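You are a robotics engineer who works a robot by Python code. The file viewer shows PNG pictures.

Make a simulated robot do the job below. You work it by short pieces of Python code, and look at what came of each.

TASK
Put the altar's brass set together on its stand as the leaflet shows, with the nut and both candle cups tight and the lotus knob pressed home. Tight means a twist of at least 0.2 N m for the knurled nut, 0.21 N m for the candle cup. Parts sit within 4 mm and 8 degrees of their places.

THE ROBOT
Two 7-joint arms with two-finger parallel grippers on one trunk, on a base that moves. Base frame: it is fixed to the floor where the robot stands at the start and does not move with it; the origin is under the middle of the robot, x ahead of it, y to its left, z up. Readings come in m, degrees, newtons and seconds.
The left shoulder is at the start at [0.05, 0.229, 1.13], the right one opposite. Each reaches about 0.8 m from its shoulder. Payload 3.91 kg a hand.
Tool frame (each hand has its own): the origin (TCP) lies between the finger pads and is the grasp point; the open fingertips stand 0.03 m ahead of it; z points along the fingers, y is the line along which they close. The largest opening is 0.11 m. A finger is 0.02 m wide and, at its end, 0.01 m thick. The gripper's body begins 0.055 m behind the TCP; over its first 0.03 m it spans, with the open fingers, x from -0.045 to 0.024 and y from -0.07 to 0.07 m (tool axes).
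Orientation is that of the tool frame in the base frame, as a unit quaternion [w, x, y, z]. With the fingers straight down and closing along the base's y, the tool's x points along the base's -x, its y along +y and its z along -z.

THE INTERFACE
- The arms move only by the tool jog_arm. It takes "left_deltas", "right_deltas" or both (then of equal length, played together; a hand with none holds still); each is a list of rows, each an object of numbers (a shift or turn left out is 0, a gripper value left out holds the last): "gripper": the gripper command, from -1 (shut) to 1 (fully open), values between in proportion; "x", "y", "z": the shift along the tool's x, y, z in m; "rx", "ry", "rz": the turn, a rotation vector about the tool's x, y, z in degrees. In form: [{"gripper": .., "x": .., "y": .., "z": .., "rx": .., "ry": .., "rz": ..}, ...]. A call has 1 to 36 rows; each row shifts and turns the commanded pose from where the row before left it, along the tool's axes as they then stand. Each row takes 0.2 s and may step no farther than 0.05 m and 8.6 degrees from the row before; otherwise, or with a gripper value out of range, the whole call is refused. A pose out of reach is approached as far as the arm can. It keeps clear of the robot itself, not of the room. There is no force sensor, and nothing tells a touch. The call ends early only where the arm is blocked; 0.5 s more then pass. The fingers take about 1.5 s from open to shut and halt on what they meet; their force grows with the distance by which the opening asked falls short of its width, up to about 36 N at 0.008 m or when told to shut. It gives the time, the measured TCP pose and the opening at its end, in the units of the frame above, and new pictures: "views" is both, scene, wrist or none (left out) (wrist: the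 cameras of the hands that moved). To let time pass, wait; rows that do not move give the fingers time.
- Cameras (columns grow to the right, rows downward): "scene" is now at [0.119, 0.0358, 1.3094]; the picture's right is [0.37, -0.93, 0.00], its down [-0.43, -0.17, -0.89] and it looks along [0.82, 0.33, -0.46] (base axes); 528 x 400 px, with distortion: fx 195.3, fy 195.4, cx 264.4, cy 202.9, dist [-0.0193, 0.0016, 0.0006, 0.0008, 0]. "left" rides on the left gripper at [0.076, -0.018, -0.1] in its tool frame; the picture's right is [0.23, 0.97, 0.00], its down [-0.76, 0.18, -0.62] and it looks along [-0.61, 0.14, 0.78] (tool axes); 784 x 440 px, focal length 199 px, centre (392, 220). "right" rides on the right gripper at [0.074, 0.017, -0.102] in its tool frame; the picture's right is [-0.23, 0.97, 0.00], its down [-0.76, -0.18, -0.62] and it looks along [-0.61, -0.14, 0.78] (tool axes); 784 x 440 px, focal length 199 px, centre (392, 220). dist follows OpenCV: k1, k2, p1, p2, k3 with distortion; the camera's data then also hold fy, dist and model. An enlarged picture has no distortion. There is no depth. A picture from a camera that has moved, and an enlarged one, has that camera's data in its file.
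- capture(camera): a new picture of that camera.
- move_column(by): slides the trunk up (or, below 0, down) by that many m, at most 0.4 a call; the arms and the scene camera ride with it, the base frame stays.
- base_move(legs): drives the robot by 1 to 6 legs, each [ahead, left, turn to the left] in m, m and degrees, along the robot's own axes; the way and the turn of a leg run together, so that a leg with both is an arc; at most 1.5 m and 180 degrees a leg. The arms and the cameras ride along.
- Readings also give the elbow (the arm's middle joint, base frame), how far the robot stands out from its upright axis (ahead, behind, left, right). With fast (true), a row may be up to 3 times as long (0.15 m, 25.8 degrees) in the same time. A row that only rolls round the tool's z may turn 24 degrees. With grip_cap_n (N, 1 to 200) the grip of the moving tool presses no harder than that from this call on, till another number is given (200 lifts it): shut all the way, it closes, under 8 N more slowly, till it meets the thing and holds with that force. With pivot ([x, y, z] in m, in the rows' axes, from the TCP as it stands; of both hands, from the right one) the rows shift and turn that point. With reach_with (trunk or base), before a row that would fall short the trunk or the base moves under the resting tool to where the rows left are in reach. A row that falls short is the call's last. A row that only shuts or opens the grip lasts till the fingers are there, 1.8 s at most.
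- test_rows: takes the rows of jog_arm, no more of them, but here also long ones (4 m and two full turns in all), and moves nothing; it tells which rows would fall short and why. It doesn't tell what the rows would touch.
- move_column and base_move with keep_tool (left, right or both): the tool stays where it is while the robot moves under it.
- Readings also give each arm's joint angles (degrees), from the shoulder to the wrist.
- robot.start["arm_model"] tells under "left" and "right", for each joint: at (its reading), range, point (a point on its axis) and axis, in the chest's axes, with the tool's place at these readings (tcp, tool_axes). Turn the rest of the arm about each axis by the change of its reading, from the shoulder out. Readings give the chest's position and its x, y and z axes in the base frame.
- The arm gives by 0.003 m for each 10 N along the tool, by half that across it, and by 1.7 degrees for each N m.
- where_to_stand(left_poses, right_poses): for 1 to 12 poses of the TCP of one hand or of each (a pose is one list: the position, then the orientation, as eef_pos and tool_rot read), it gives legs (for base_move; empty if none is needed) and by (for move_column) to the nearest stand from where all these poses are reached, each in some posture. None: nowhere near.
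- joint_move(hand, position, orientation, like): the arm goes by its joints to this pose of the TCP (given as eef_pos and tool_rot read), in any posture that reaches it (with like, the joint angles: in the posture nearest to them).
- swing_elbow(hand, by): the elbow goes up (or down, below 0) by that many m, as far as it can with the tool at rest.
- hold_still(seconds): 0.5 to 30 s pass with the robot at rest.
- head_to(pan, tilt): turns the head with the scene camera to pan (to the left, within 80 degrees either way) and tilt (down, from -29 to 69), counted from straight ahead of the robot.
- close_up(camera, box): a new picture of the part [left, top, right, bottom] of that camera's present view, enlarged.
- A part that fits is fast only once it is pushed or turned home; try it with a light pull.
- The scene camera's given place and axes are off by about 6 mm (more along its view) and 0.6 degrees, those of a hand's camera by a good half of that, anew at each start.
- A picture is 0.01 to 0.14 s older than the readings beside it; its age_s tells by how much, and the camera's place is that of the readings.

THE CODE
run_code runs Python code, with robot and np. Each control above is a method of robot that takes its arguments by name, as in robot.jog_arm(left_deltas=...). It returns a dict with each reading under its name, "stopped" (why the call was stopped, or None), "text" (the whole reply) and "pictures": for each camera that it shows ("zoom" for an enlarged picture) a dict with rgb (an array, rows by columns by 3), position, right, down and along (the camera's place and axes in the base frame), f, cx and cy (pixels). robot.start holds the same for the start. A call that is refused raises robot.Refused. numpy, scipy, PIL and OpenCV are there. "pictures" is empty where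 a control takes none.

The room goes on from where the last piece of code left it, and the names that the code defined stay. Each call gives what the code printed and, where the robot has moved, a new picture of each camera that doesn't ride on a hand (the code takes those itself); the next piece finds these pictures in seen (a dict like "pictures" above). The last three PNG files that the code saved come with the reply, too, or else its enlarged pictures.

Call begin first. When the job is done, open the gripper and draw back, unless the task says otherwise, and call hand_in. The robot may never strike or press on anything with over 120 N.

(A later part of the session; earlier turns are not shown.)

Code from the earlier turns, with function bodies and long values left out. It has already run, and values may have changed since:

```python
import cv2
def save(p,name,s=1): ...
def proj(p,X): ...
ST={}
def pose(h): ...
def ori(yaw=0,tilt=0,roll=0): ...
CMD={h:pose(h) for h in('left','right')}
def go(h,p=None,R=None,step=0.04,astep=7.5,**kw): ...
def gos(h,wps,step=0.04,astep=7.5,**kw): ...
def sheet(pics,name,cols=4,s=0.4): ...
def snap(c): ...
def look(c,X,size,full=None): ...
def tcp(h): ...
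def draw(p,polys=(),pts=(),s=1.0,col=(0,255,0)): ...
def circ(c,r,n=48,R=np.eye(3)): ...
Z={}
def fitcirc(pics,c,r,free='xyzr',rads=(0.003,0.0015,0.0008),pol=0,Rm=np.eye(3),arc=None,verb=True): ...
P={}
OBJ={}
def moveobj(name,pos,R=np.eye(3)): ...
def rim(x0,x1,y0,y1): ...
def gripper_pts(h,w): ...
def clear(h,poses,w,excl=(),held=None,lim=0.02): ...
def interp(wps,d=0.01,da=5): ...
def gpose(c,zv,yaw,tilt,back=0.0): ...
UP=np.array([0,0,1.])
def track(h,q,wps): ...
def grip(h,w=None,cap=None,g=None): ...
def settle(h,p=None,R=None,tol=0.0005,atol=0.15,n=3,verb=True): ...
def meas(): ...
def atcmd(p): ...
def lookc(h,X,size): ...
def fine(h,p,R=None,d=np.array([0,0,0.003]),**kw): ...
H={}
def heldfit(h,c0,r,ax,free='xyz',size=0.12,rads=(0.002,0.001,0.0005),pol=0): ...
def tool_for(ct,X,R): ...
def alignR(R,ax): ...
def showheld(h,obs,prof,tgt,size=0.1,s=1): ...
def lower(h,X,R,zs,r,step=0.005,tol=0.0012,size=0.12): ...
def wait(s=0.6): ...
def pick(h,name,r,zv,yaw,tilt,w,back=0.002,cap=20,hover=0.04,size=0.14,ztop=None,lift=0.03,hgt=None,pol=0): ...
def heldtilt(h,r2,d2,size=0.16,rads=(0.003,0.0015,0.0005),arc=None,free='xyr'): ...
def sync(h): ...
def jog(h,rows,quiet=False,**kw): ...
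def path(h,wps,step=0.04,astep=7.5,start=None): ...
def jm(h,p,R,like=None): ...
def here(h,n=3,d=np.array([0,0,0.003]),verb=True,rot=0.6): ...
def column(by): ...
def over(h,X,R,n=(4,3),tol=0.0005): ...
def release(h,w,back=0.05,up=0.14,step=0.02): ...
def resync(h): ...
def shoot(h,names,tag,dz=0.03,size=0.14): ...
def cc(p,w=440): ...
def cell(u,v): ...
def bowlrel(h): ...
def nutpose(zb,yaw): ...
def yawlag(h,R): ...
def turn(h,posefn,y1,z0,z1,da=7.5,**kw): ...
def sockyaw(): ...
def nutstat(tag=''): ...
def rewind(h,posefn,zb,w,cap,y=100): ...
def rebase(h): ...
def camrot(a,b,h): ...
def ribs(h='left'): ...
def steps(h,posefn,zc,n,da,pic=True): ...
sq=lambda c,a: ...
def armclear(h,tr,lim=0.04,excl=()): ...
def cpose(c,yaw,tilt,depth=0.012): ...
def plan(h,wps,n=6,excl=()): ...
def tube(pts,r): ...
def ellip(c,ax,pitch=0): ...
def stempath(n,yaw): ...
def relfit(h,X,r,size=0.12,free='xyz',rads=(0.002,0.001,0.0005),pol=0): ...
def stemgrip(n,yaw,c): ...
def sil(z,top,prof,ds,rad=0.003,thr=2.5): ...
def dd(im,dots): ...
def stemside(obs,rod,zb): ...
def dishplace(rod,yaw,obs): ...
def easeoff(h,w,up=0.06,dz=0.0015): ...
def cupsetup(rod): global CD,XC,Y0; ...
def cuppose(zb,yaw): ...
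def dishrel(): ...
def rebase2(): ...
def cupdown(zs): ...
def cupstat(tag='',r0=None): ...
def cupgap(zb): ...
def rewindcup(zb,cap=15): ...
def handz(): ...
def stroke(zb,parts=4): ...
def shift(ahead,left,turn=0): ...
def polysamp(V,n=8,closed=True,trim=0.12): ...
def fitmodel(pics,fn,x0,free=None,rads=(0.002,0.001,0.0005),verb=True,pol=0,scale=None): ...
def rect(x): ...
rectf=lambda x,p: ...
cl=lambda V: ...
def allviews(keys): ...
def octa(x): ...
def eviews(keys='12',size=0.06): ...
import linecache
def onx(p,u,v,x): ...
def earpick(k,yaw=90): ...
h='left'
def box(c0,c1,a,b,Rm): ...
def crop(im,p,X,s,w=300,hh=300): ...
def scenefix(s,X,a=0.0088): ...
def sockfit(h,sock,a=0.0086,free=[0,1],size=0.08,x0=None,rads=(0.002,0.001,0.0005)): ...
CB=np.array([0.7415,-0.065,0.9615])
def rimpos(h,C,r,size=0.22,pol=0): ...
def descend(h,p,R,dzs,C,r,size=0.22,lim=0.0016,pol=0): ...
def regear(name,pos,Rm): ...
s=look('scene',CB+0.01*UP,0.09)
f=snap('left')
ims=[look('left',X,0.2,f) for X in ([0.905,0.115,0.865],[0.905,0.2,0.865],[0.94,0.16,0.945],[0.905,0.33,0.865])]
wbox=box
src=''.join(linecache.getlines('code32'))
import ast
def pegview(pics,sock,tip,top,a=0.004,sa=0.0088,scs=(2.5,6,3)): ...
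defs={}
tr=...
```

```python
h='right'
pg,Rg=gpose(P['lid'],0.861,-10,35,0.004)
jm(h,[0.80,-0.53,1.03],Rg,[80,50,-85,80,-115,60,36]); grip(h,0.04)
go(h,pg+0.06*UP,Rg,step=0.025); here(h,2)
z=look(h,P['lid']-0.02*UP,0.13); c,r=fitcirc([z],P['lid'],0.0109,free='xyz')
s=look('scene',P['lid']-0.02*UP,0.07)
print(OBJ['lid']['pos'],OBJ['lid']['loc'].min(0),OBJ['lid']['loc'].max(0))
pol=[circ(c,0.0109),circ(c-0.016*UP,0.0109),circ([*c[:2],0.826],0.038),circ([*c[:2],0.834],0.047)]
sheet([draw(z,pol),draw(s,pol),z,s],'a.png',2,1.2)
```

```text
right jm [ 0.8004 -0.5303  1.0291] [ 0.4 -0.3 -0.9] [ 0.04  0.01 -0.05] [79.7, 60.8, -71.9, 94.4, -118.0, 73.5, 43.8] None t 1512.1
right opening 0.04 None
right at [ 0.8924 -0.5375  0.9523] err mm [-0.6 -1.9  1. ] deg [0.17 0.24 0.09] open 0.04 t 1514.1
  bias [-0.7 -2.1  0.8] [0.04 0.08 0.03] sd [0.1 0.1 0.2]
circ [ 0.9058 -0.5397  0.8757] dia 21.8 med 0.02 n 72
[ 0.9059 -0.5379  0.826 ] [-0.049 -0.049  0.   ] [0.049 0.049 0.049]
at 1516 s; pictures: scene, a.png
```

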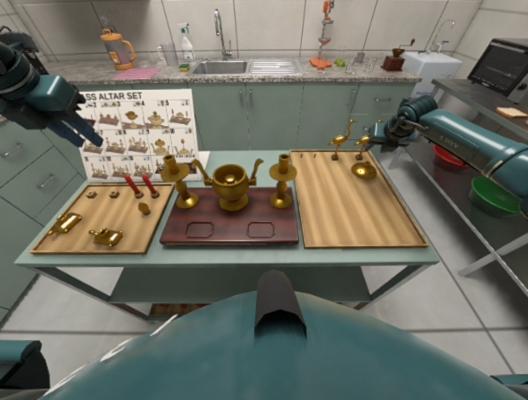

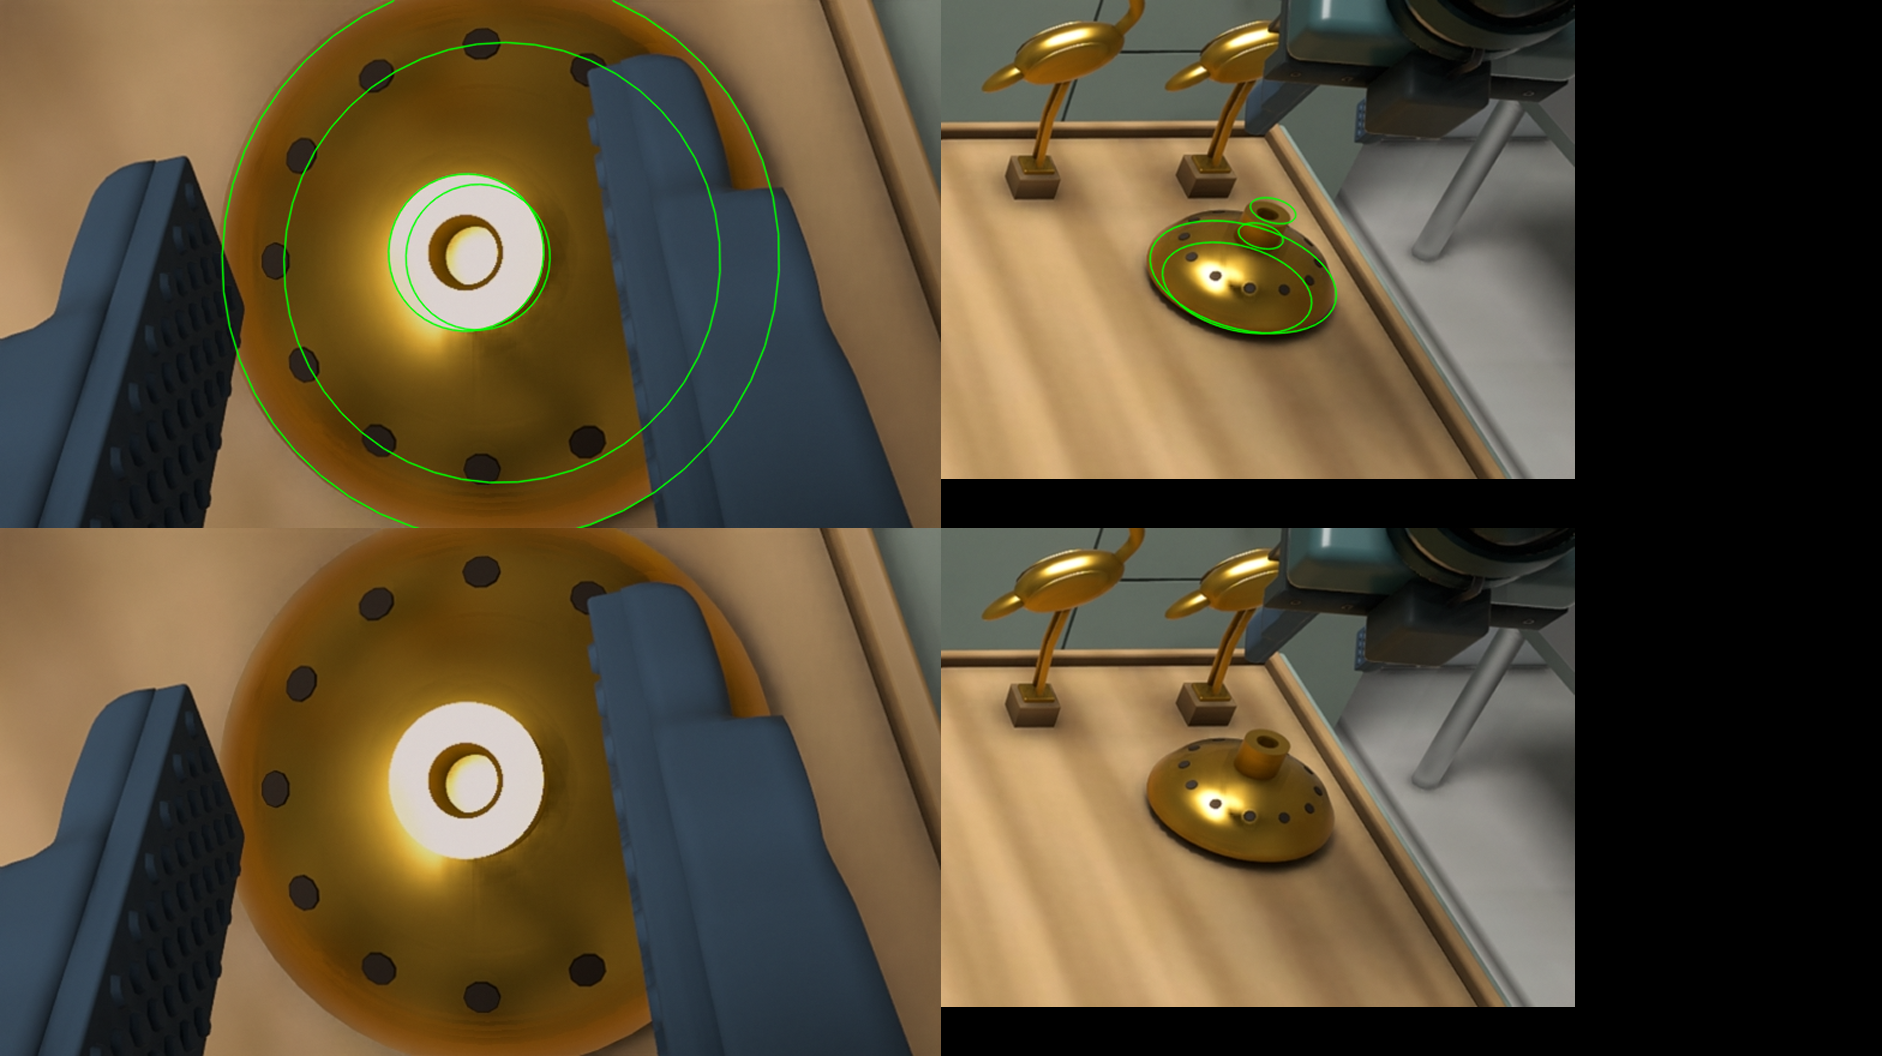

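```python
P['lid']=np.array([0.9058,-0.5395,0.875])
ims=pick(h,'lid',0.0109,0.8605,-10,35,0.04,back=0.003,cap=30,hgt=0.049)
s=look('scene',P['lid']+0.01*UP,0.07); sheet(ims+[s],'a.png',2,1)
```

```text
right at [ 0.8925 -0.5369  0.9304] err mm [-1.4  0.5 -0.4] deg [ 0.11 -0.01  0.09] open 0.04 t 1516.9
circ [ 0.9074 -0.5394  0.875 ] dia 21.8 med 0.05 n 72
circ [ 0.9068 -0.5398  0.8756] dia 21.8 med 0.02 n 72
right at [ 0.8943 -0.5367  0.892 ] err mm [-0.7  1.   0.6] deg [0.01 0.02 0.05] open 0.04 t 1519.8
  held [-0.4  -0.08 20.27] dia 21.8 moved [-1.95  0.28 -0.97]
right opening 0.0216 None
  held [-0.58 -0.06 20.54] dia 21.8 moved [ 0.01 -0.01 -0.32]
right at [ 0.8945 -0.5371  0.9194] err mm [-0.5  0.7 -2. ] deg [0.14 0.1  0.09] open 0.0216 t 1523.6
  held [-0.55 -0.08 20.48] dia 21.8 moved [-0.01  0.02  0.07]
at 1524 s; pictures: scene, a.png
```

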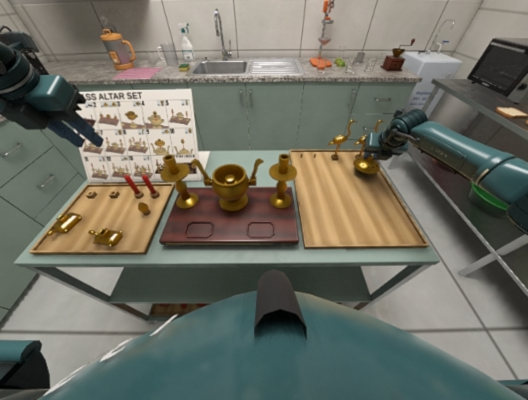

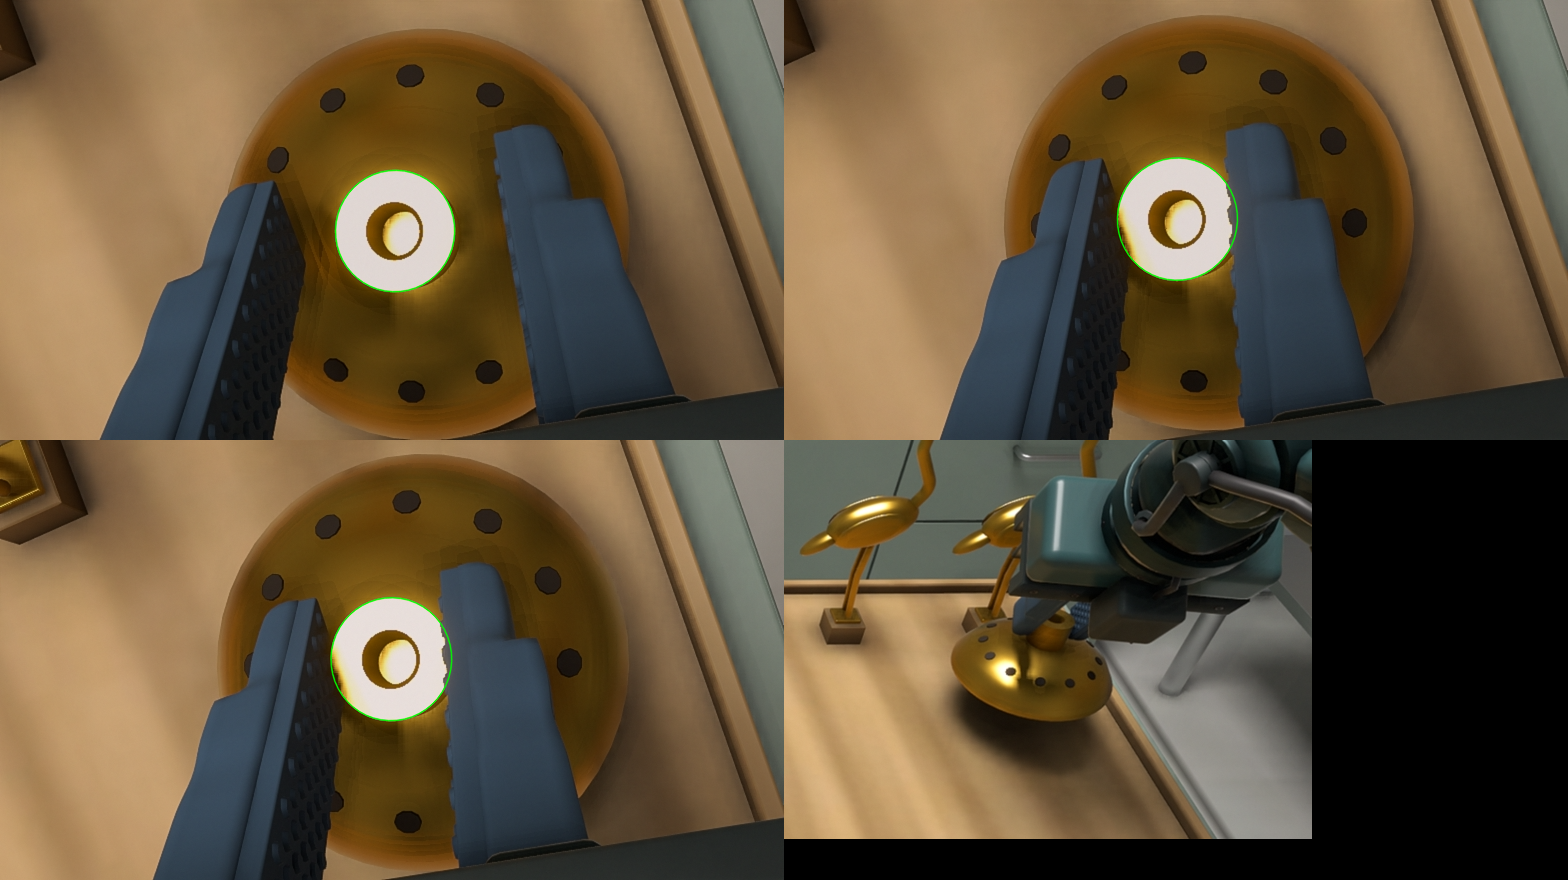

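```python
ct=H[h]['ct']; p,R=CMD[h]; Rp=ori(10,35)
gos(h,[(p+[-0.03,0,0.08],R),(tool_for(ct,[0.78,-0.48,1.10],R),R),(tool_for(ct,[0.68,-0.2,1.11],Rp),Rp),(tool_for(ct,[0.655,-0.065,1.09],Rp),Rp)],step=0.025); wait()
jm(h,tool_for(ct,[0.655,-0.065,1.085],Rp),Rp,ST['right_joint angles']); wait()
ct2,im=heldfit(h,ct,0.0109,H[h]['ax']); H[h]['ct']=ct2
im2=heldtilt(h,0.047,0.041)
z=lookc(h,CB,0.16); c,_=fitcirc([z],CB,0.04565,free='xyz'); 
sheet([im,im2,draw(z,[circ(c,0.04565)]),look('scene',[0.655,-0.065,1.05],0.07)],'a.png',2,1)
```

```text
right at [ 0.6428 -0.0672  1.1054] err mm [-1.1 -0.1 -1.7] deg [0.   0.07 0.11] open 0.0216 t 1530.5
right jm [ 0.6429 -0.0674  1.1027] [-1.  -0.3  0.6] [0.   0.07 0.11] [97.2, 1.4, -78.7, 101.0, -116.0, 98.5, 85.1] None t 1531.8
  held [-0.67 -0.1  20.68] dia 21.8 moved [ 0.01  0.02 -0.24]
  lower circle off [0.22 0.55 0.  ] dia 94.96 deg [0.31 0.77]
circ [ 0.7421 -0.0648  0.963 ] dia 91.3 med 0.03 n 43
at 1532 s; pictures: scene, a.png
```

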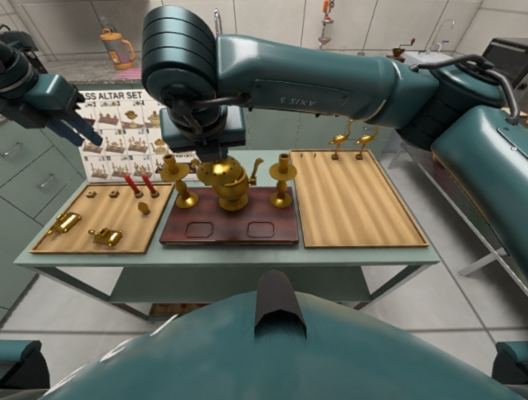

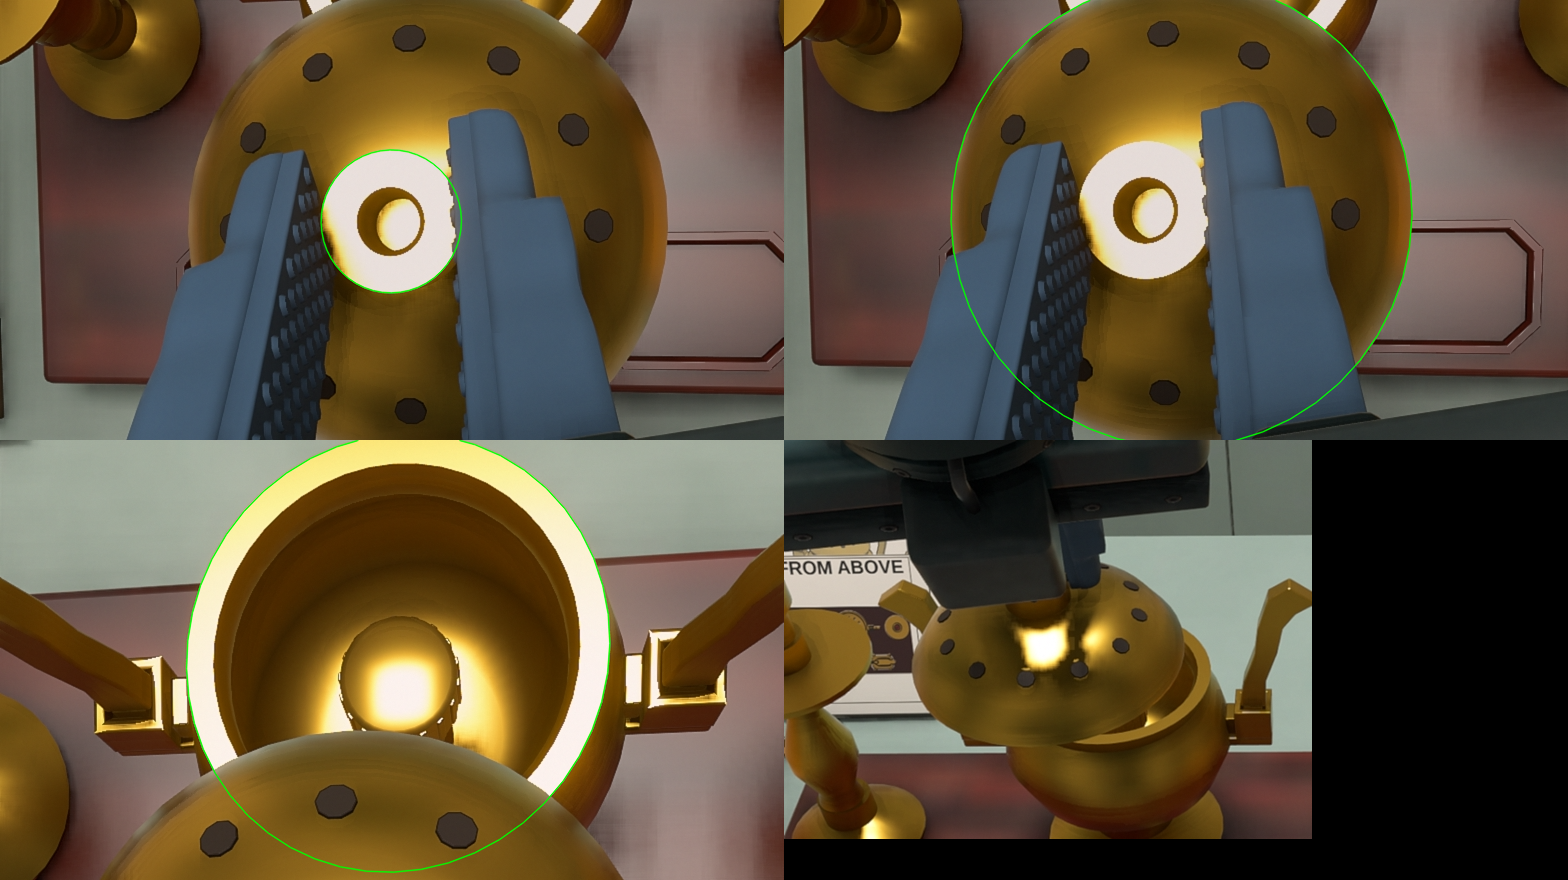

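```python
ct=H[h]['ct']; XL=np.array([0.7418-0.0002,-0.0649-0.0005,1.02])
go(h,tool_for(ct,[XL[0],XL[1],1.075],Rp),Rp,step=0.02)
over(h,XL,Rp)
prof=[(0.0109,0),(0.0475,0.041),(0.038,0.049)]
ims=showheld(h,['scene','left'],prof,CB,size=0.09)
z=look(h,CB,0.2); ims.append(draw(z,[cl(rect([*P['sR'],0.0085,0.0085,0])),cl(rect([*P['sL'],0.0085,0.0085,0])),circ(CB,0.04565)]))
ims.append(look('left',CB+0.02*UP,0.08))
sheet(ims,'a.png',2,1.2)
```

```text
right at [ 0.7284 -0.0678  1.0924] err mm [-2.1 -0.4  0.1] deg [0.   0.07 0.11] open 0.0216 t 1533.9
  bias [-0.5 -1.  -0.6] [0.03 0.05 0.06] sd [0.2 0.6 0.2]
  part off [-0.5 -0.9 -0.6] tilt [-0.03  0.01]
  bias [-0.7  0.5 -0.3] [-0.08  0.    0.05] sd [1.2 0.1 0.7]
  part off [-0.8  0.5 -0.3] tilt [-0.08  0.12]
  top [ 0.7436 -0.0649  1.0203] off [ 2.1  0.1 58.8] tilt [-0.06 -0.01]
at 1547 s; pictures: scene, a.png
```

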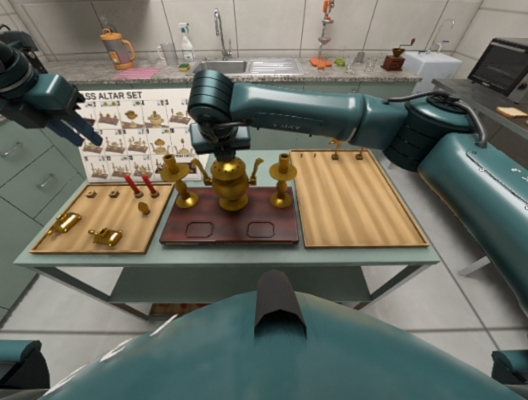

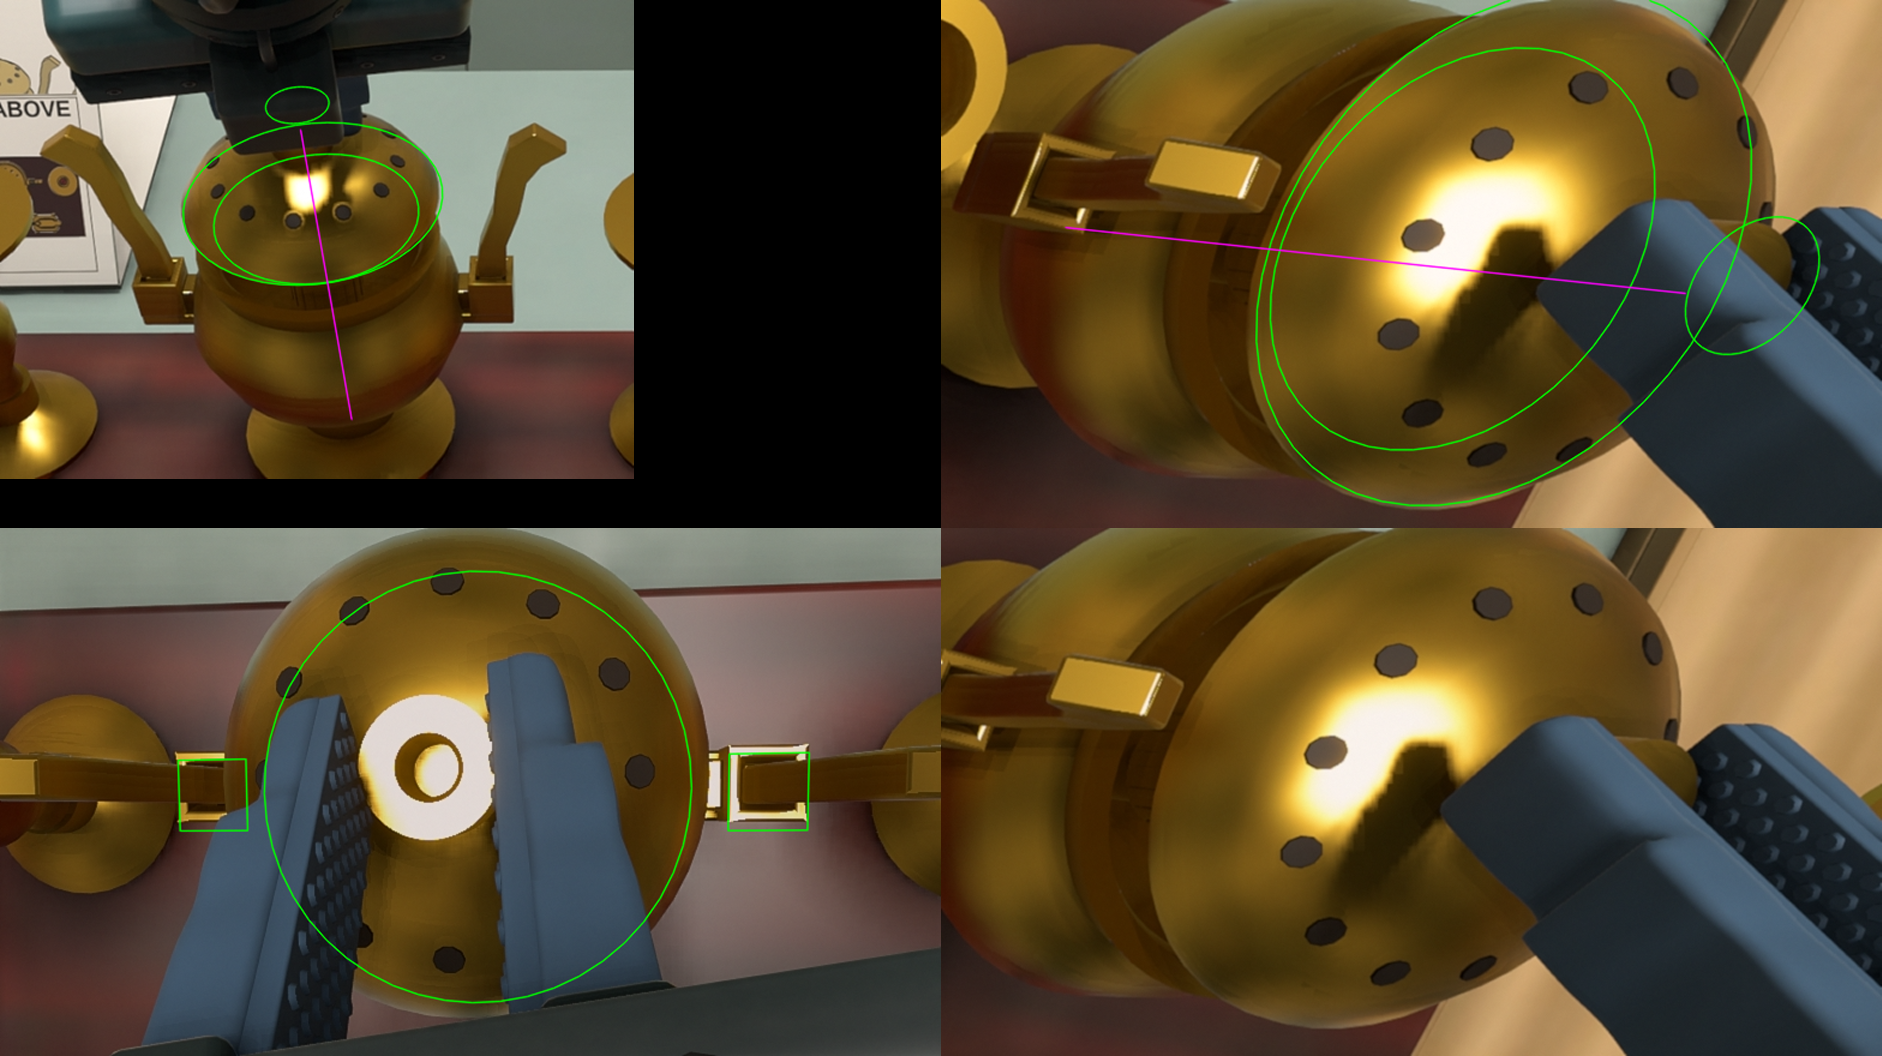

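```python
def twosock(h,d0=np.zeros(3),a=0.0082):
    z=look(h,CB,0.2); t,R=z['tcp']
    def fn(x,p):
        A=polysamp(rect([*(P['sR']+x),a,a,-0.3]),10); Bq=polysamp(rect([*(P['sL']+x),a,a,-0.3]),10); return np.vstack([A[0],Bq[0]]),np.vstack([A[1],Bq[1]])
    x=fitmodel([z],fn,d0+1e-4,verb=False,rads=(0.0015,0.0008,0.0005))
    return t-x,draw(z,[cl(rect([*(P[k]+x),a,a,-0.3])) for k in('sR','sL')]),x
t,im,x=twosock(h,np.array([0.0017,0,0])); print(x*1000,(t+CMD[h][1]@ct-CB)*1000,(t-CMD[h][0])*1000)
p0=CMD[h][0].copy(); t0=t.copy(); e0=t-p0
for dz in (-0.005,-0.009,-0.012,-0.0145,-0.0165,-0.0185,-0.0205):
    go(h,p0+dz*UP,Rp,step=0.003,quiet=True); wait()
    t,im,x=twosock(h,tcp(h)[0]-(p0+dz*UP+e0)); c2,im2=heldfit(h,ct,0.0109,H[h]['ax'])
    print(dz,'top-CB',np.round((t+Rp@c2-CB)*1000,2),'lag',np.round((t-p0-dz*UP-e0)*1000,2),'read',np.round((pose(h)[0]-p0-dz*UP)*1000,1))
    if (t-p0-dz*UP-e0)[2]>0.0015 or np.linalg.norm(c2-ct)>0.0012: break
sheet([im,im2,look('left',CB+0.02*UP,0.09),look('scene',CB,0.07)],'a.png',2,1.2)
```

```text
[1.7021 0.087  0.4029] [ 0.406  -0.0346 58.3677] [ 0.306   0.3654 -0.1323]
  held [-0.71 -0.12 20.75] dia 21.8 moved [ 0.    0.02 -0.08]
-0.005 top-CB [-0.04  0.26 53.22] lag [-0.45  0.27 -0.07] read [0.9 0.3 1.5]
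  held [-0.72 -0.12 20.76] dia 21.8 moved [ 0.    0.03 -0.09]
-0.009 top-CB [-0.32 -0.4  47.34] lag [-0.73 -0.39 -1.93] read [0.4 0.  1.3]
  held [-0.67 -0.09 20.66] dia 21.8 moved [-0.   -0.01  0.02]
-0.012 top-CB [-0.53  0.   45.73] lag [-0.93  0.05 -0.65] read [ 1.3 -0.5  0.2]
  held [-0.73 -0.13 20.79] dia 21.8 moved [ 0.01  0.04 -0.13]
-0.0145 top-CB [ 0.24  0.1  43.57] lag [-0.17  0.1  -0.18] read [0.6 0.3 1.2]
  held [-0.71 -0.11 20.73] dia 21.8 moved [ 0.    0.01 -0.06]
-0.0165 top-CB [ 0.59  0.14 41.67] lag [ 0.18  0.17 -0.13] read [ 0.4 -0.8  0.8]
  held [-0.67 -0.09 20.68] dia 21.8 moved [ 0.   -0.01  0.  ]
-0.0185 top-CB [-0.32 -0.3  39.78] lag [-0.72 -0.26 -0.09] read [ 0.9 -0.2  0.7]
  held [-0.67 -0.08 20.68] dia 21.8 moved [ 0.01 -0.01 -0.  ]
-0.0205 top-CB [-0.36 -0.3  39.78] lag [-0.78 -0.25  1.91] read [ 0.9 -0.2  2.7]
at 1556 s; pictures: scene, a.png
```

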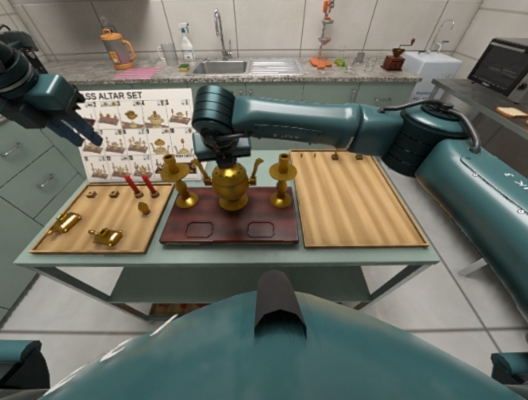

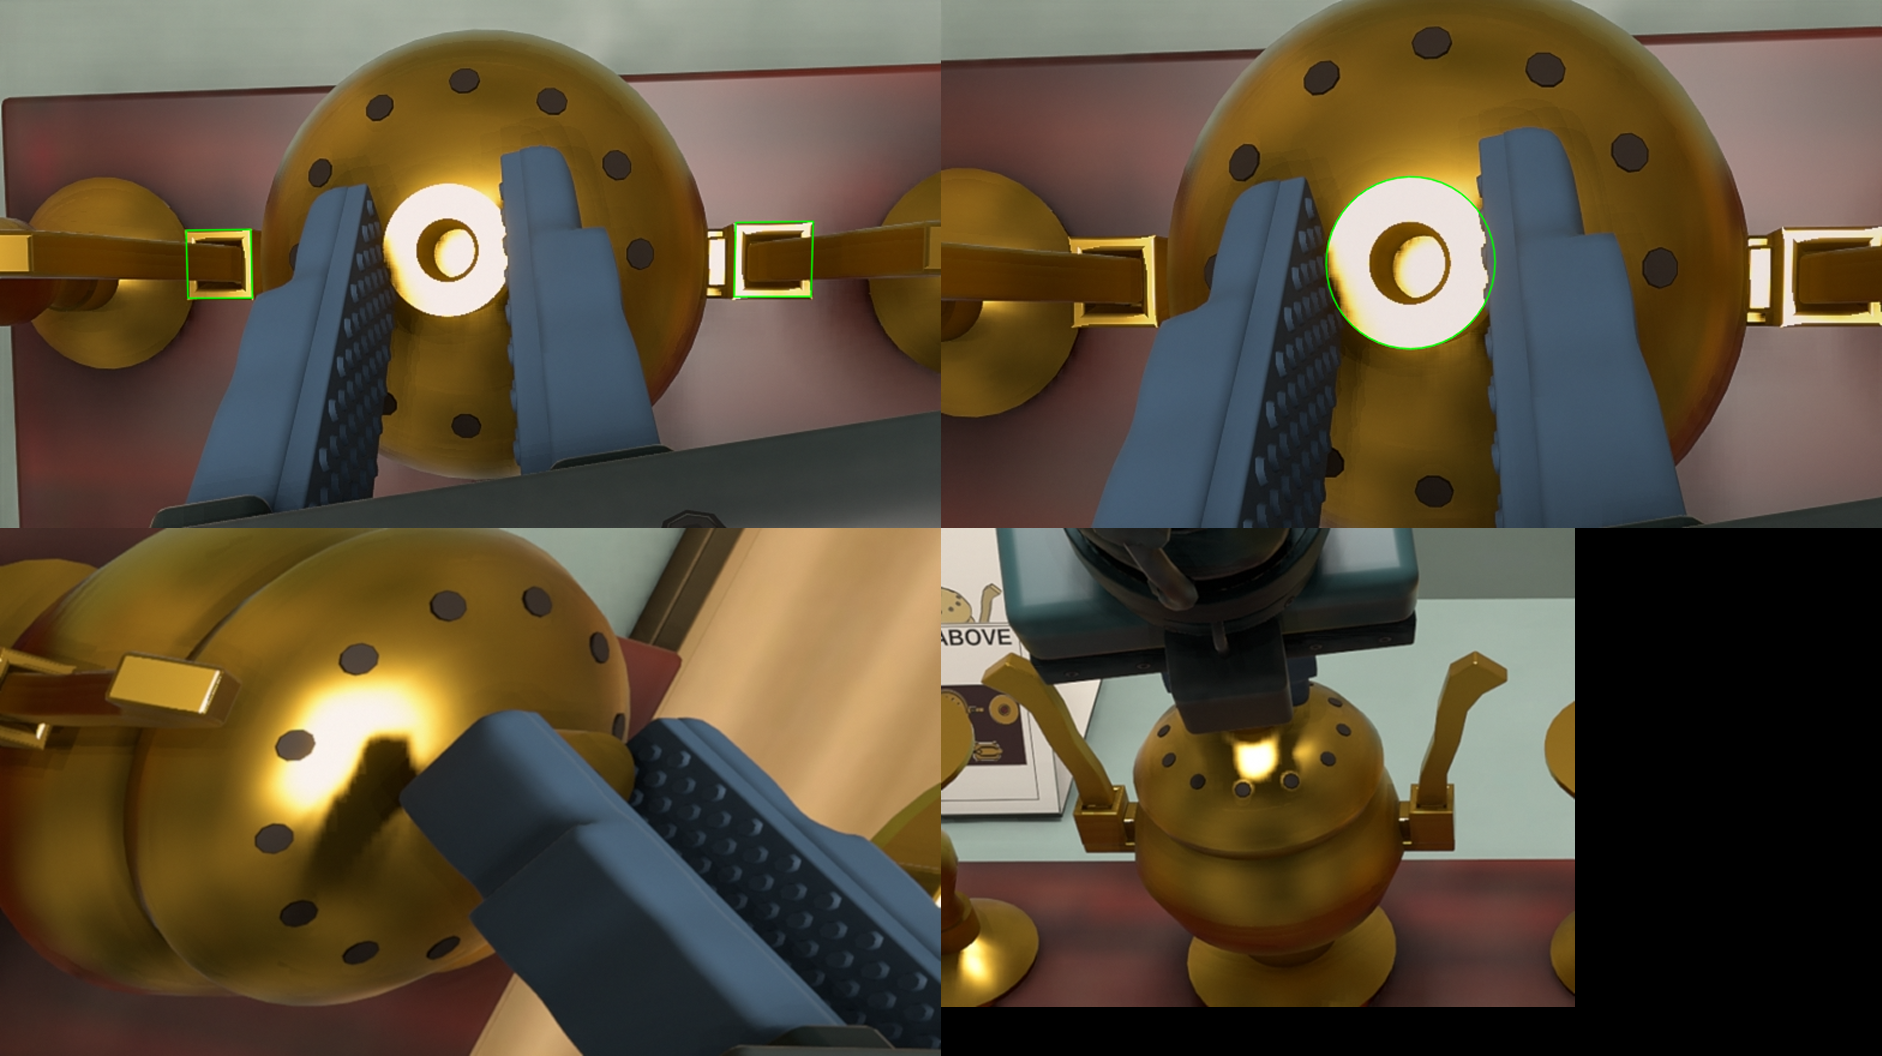

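```python
easeoff(h,0.04,up=0.04,dz=0.002)
t,im,x=twosock(h,np.array([0.001,0,0])); z=look(h,CB+0.04*UP,0.08); tt=z['tcp'][0]
c,r=fitcirc([z],CB+0.0398*UP+x,0.0109,free='xyz'); c2,r2=fitcirc([z],c,0.0053,free='xyr',rads=(0.001,0.0005)); print('boss',c-(tt-t), x)
P['boss']=np.array([0.7413,-0.0652,1.0013]); moveobj('lid',[0.7413,-0.0652,1.0013-0.049])
p,R=CMD[h]; gos(h,[(p+[-0.05,0,0.06],R),([0.66,-0.3,1.14],ori(15,40)),([0.66,-0.46,1.10],ori(20,40))],step=0.03); wait()
h='left'
pg,Rg=gpose(P['lotus'],0.846,-25,0,0.01)
for yaw in (-90,-45,0,45,90):
    pg,Rg=gpose(P['lotus'],0.846,yaw,0,0.01); print(yaw,clear('left',[(pg+k*0.01*UP,Rg) for k in range(6)],0.044,excl=('lotus','table')))
sheet([draw(z,[circ(c,r),circ(c2,r2)])]+[Z['lotus'][k] for k in Z['lotus']],'a.png',3,0.8)
```

```text
right opening 0.0395 None
right at [ 0.7316 -0.0665  1.0582] err mm [1.1 1.  1.4] deg [0.11 0.06 0.15] open 0.0395 t 1558.7
circ [ 0.7424 -0.0657  1.0029] dia 21.8 med 0.02 n 72
circ [ 0.7425 -0.0657  1.0029] dia 10.5 med 0.01 n 72
boss [ 0.7419 -0.0655  1.0001] [ 0.0006 -0.0002  0.0028]
right at [ 0.6588 -0.4608  1.1037] err mm [-1.2 -0.8  3.7] deg [-0.12 -0.08  0.02] open 0.0395 t 1563.3
-90 {'fing-holders': np.float64(14.8), 'body-cand1': np.float64(12.5), 'body-cand2': np.float64(9.0), 'cam-stem1': np.float64(14.8), 'cam-dish1': np.float64(1.3), 'cam-rodL': np.float64(10.9), 'cam-cup2': np.float64(1.9)}
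-45 {'fing-holders': np.float64(14.8)}
0 {'fing-holders': np.float64(14.9)}
45 {'fing-holders': np.float64(14.8), 'body-dish1': np.float64(10.3)}
90 {'fing-holders': np.float64(14.8), 'body-cand2': np.float64(8.9)}
at 1564 s; pictures: scene, a.png
```

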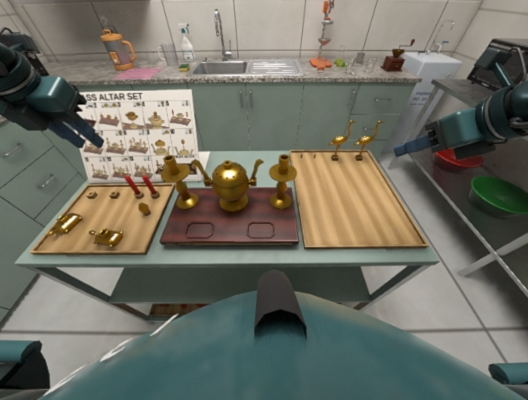

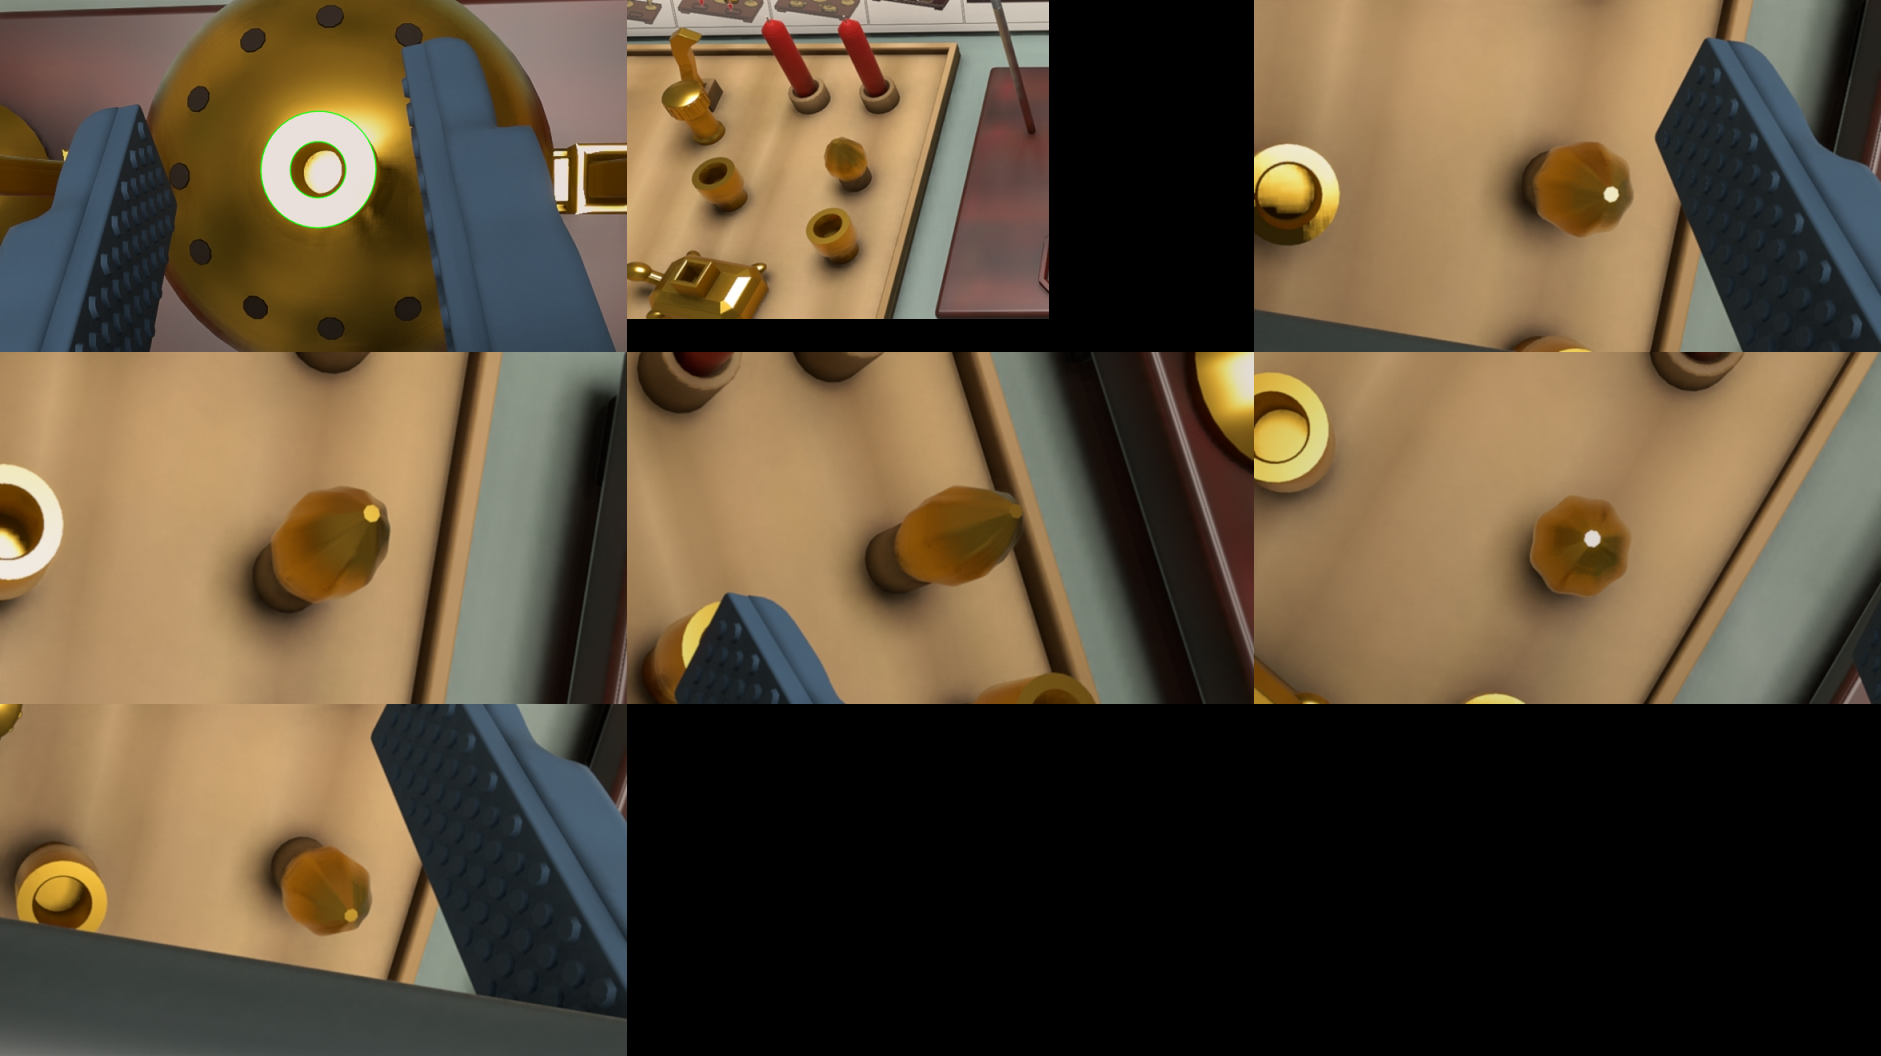

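```python
p=Z['lotus']['l4']; print(p['position'])
def topdown(p,c,z,half=0.02,n=600):
    g=np.linspace(-half,half,n); X=np.stack([c[0]-g[:,None]+0*g[None,:],c[1]-g[None,:]+0*g[:,None],np.full((n,n),z)],-1)
    uv=(proj(p,X.reshape(-1,3))-0.5).reshape(n,n,2).astype(np.float32)
    return cv2.remap(p['rgb'],uv[...,0],uv[...,1],cv2.INTER_CUBIC)
def sideview(p,c,half=0.03,n=600):
    d=c-p['position']; d[2]=0; d/=np.linalg.norm(d); rgt=np.cross(d,UP)
    g=np.linspace(-half,half,n); X=c+g[None,:,None]*rgt-g[:,None,None]*UP
    uv=(proj(p,X.reshape(-1,3))-0.5).reshape(n,n,2).astype(np.float32)
    return cv2.remap(p['rgb'],uv[...,0],uv[...,1],cv2.INTER_CUBIC)
im=topdown(p,P['lotus'],0.854); im=np.clip((im.astype(float)-40)*1.6,0,255).astype(np.uint8)
for a in range(0,360,45): cv2.line(im,(300,300),(int(300-290*np.sin(np.radians(a))),int(300-290*np.cos(np.radians(a)))),(0,255,0),1)
jm(h,[0.66,0.22,1.05],ori(0,30),[100,60,-85,95,-95,85,20])
r_=look('right',[0.7186,0.2111,0.852],0.03); s=look('scene',[0.7186,0.2111,0.852],0.03)
sheet([im,sideview(Z['lotus']['l3'],np.array([0.7186,0.2111,0.852])),sideview(s,np.array([0.7186,0.2111,0.852]))],'a.png',3,1)
```

```text
[0.6755 0.2304 1.117 ]
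left jm [0.6602 0.2192 1.0503] [ 0.2 -0.8  0.3] [-0.04  0.14 -0.15] [92.7, 85.3, -81.5, 119.8, -101.3, 75.1, 35.9] None t 1565.4
at 1565 s; pictures: scene, a.png
```

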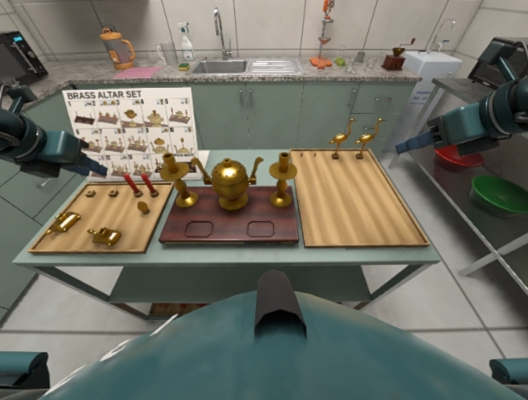

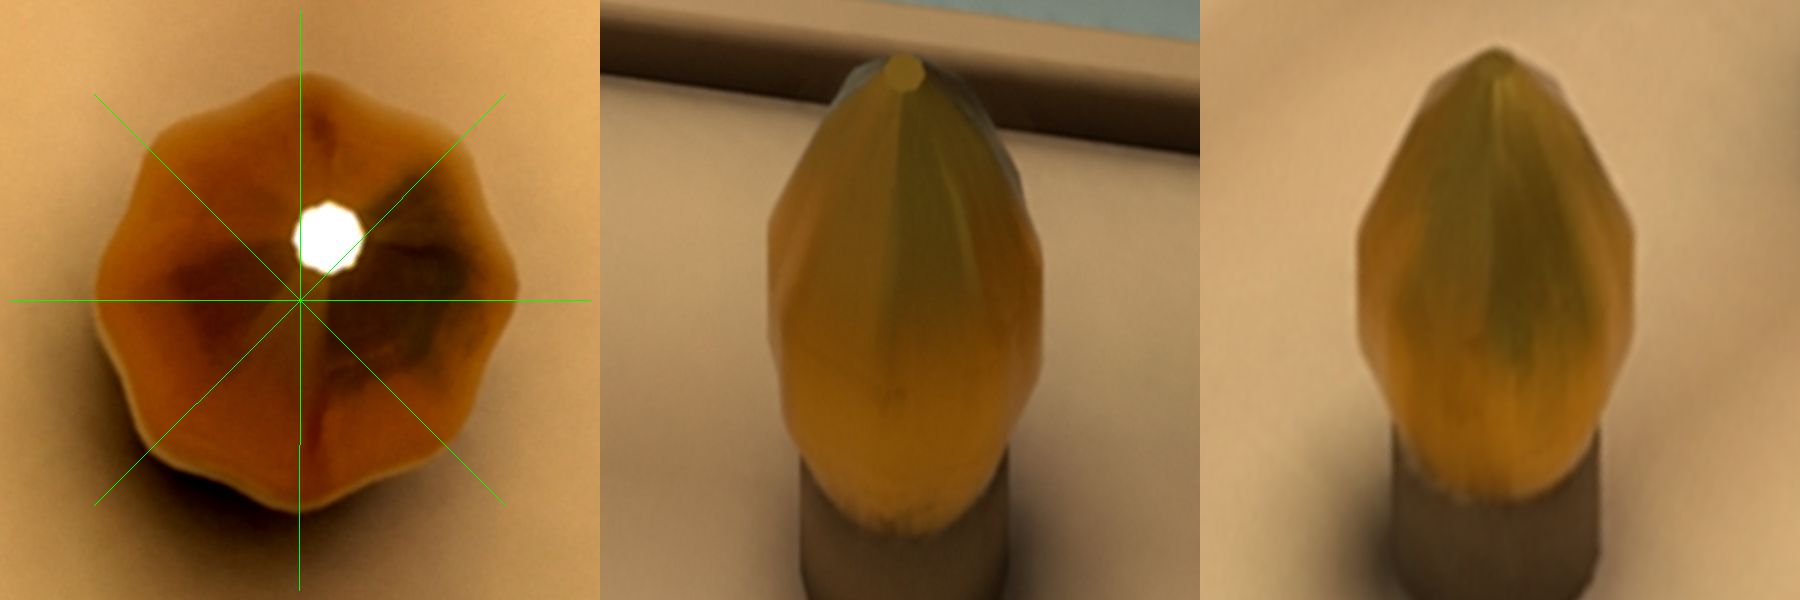

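```python
RL=ori(-22.5,0); c=P['lotus'].copy(); grip(h,0.044)
go(h,c+[0,0,0.09],RL,step=0.03); resync(h); go(h,c+[0,0,0.045],RL,step=0.02); here(h,3)
z=lookc(h,c,0.06); c1,r=fitcirc([z],c,0.0022,free='xyr',rads=(0.002,0.001,0.0005)); im0=draw(z,[circ(c1,r)])
go(h,c1+[0,0,0.001],RL,step=0.01); wait()
z=look(h,c,0.1); c2,r=fitcirc([z],c1,0.0022,free='xyr',rads=(0.002,0.001,0.0005)); t,Rt=z['tcp']; print('tip in tool',np.round(Rt.T@(c2-t)*1000,2))
sheet([im0,draw(z,[circ(c2,r)]),look('scene',c-0.02*UP,0.04),look('right',c-0.02*UP,0.04)],'a.png',2,1)
```

```text
left opening 0.0437 None
left at [0.7168 0.2119 0.964 ] err mm [-1.8  0.7 -0.9] deg [-0.11  0.04 -0.26] open 0.0437 t 1567.4
left jm [0.7197 0.2116 0.9743] [ 1.1  0.5 -0.6] [-0.18 -0.18 -0.26] [88.2, 59.9, -86.2, 85.7, -90.9, 91.9, 3.2] None t 1568.1
left at [0.7197 0.2106 0.9204] err mm [ 1.1 -0.6  0.5] deg [-0.08 -0.22 -0.26] open 0.0437 t 1569.1
  bias [ 0.  -0.2 -0. ] [-0.12 -0.19 -0.23] sd [0.5 0.9 0.5]
circ [0.7183 0.2113 0.8749] dia 3.9 med 0.04 n 72
left at [0.7185 0.2097 0.8749] err mm [ 0.1 -1.6 -1. ] deg [0.15 0.07 0.2 ] open 0.0437 t 1574.4
circ [0.7173 0.2105 0.8749] dia 4.0 med 0.04 n 67
tip in tool [-1.22  0.02  1.02]
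at 1575 s; pictures: scene, a.png
```

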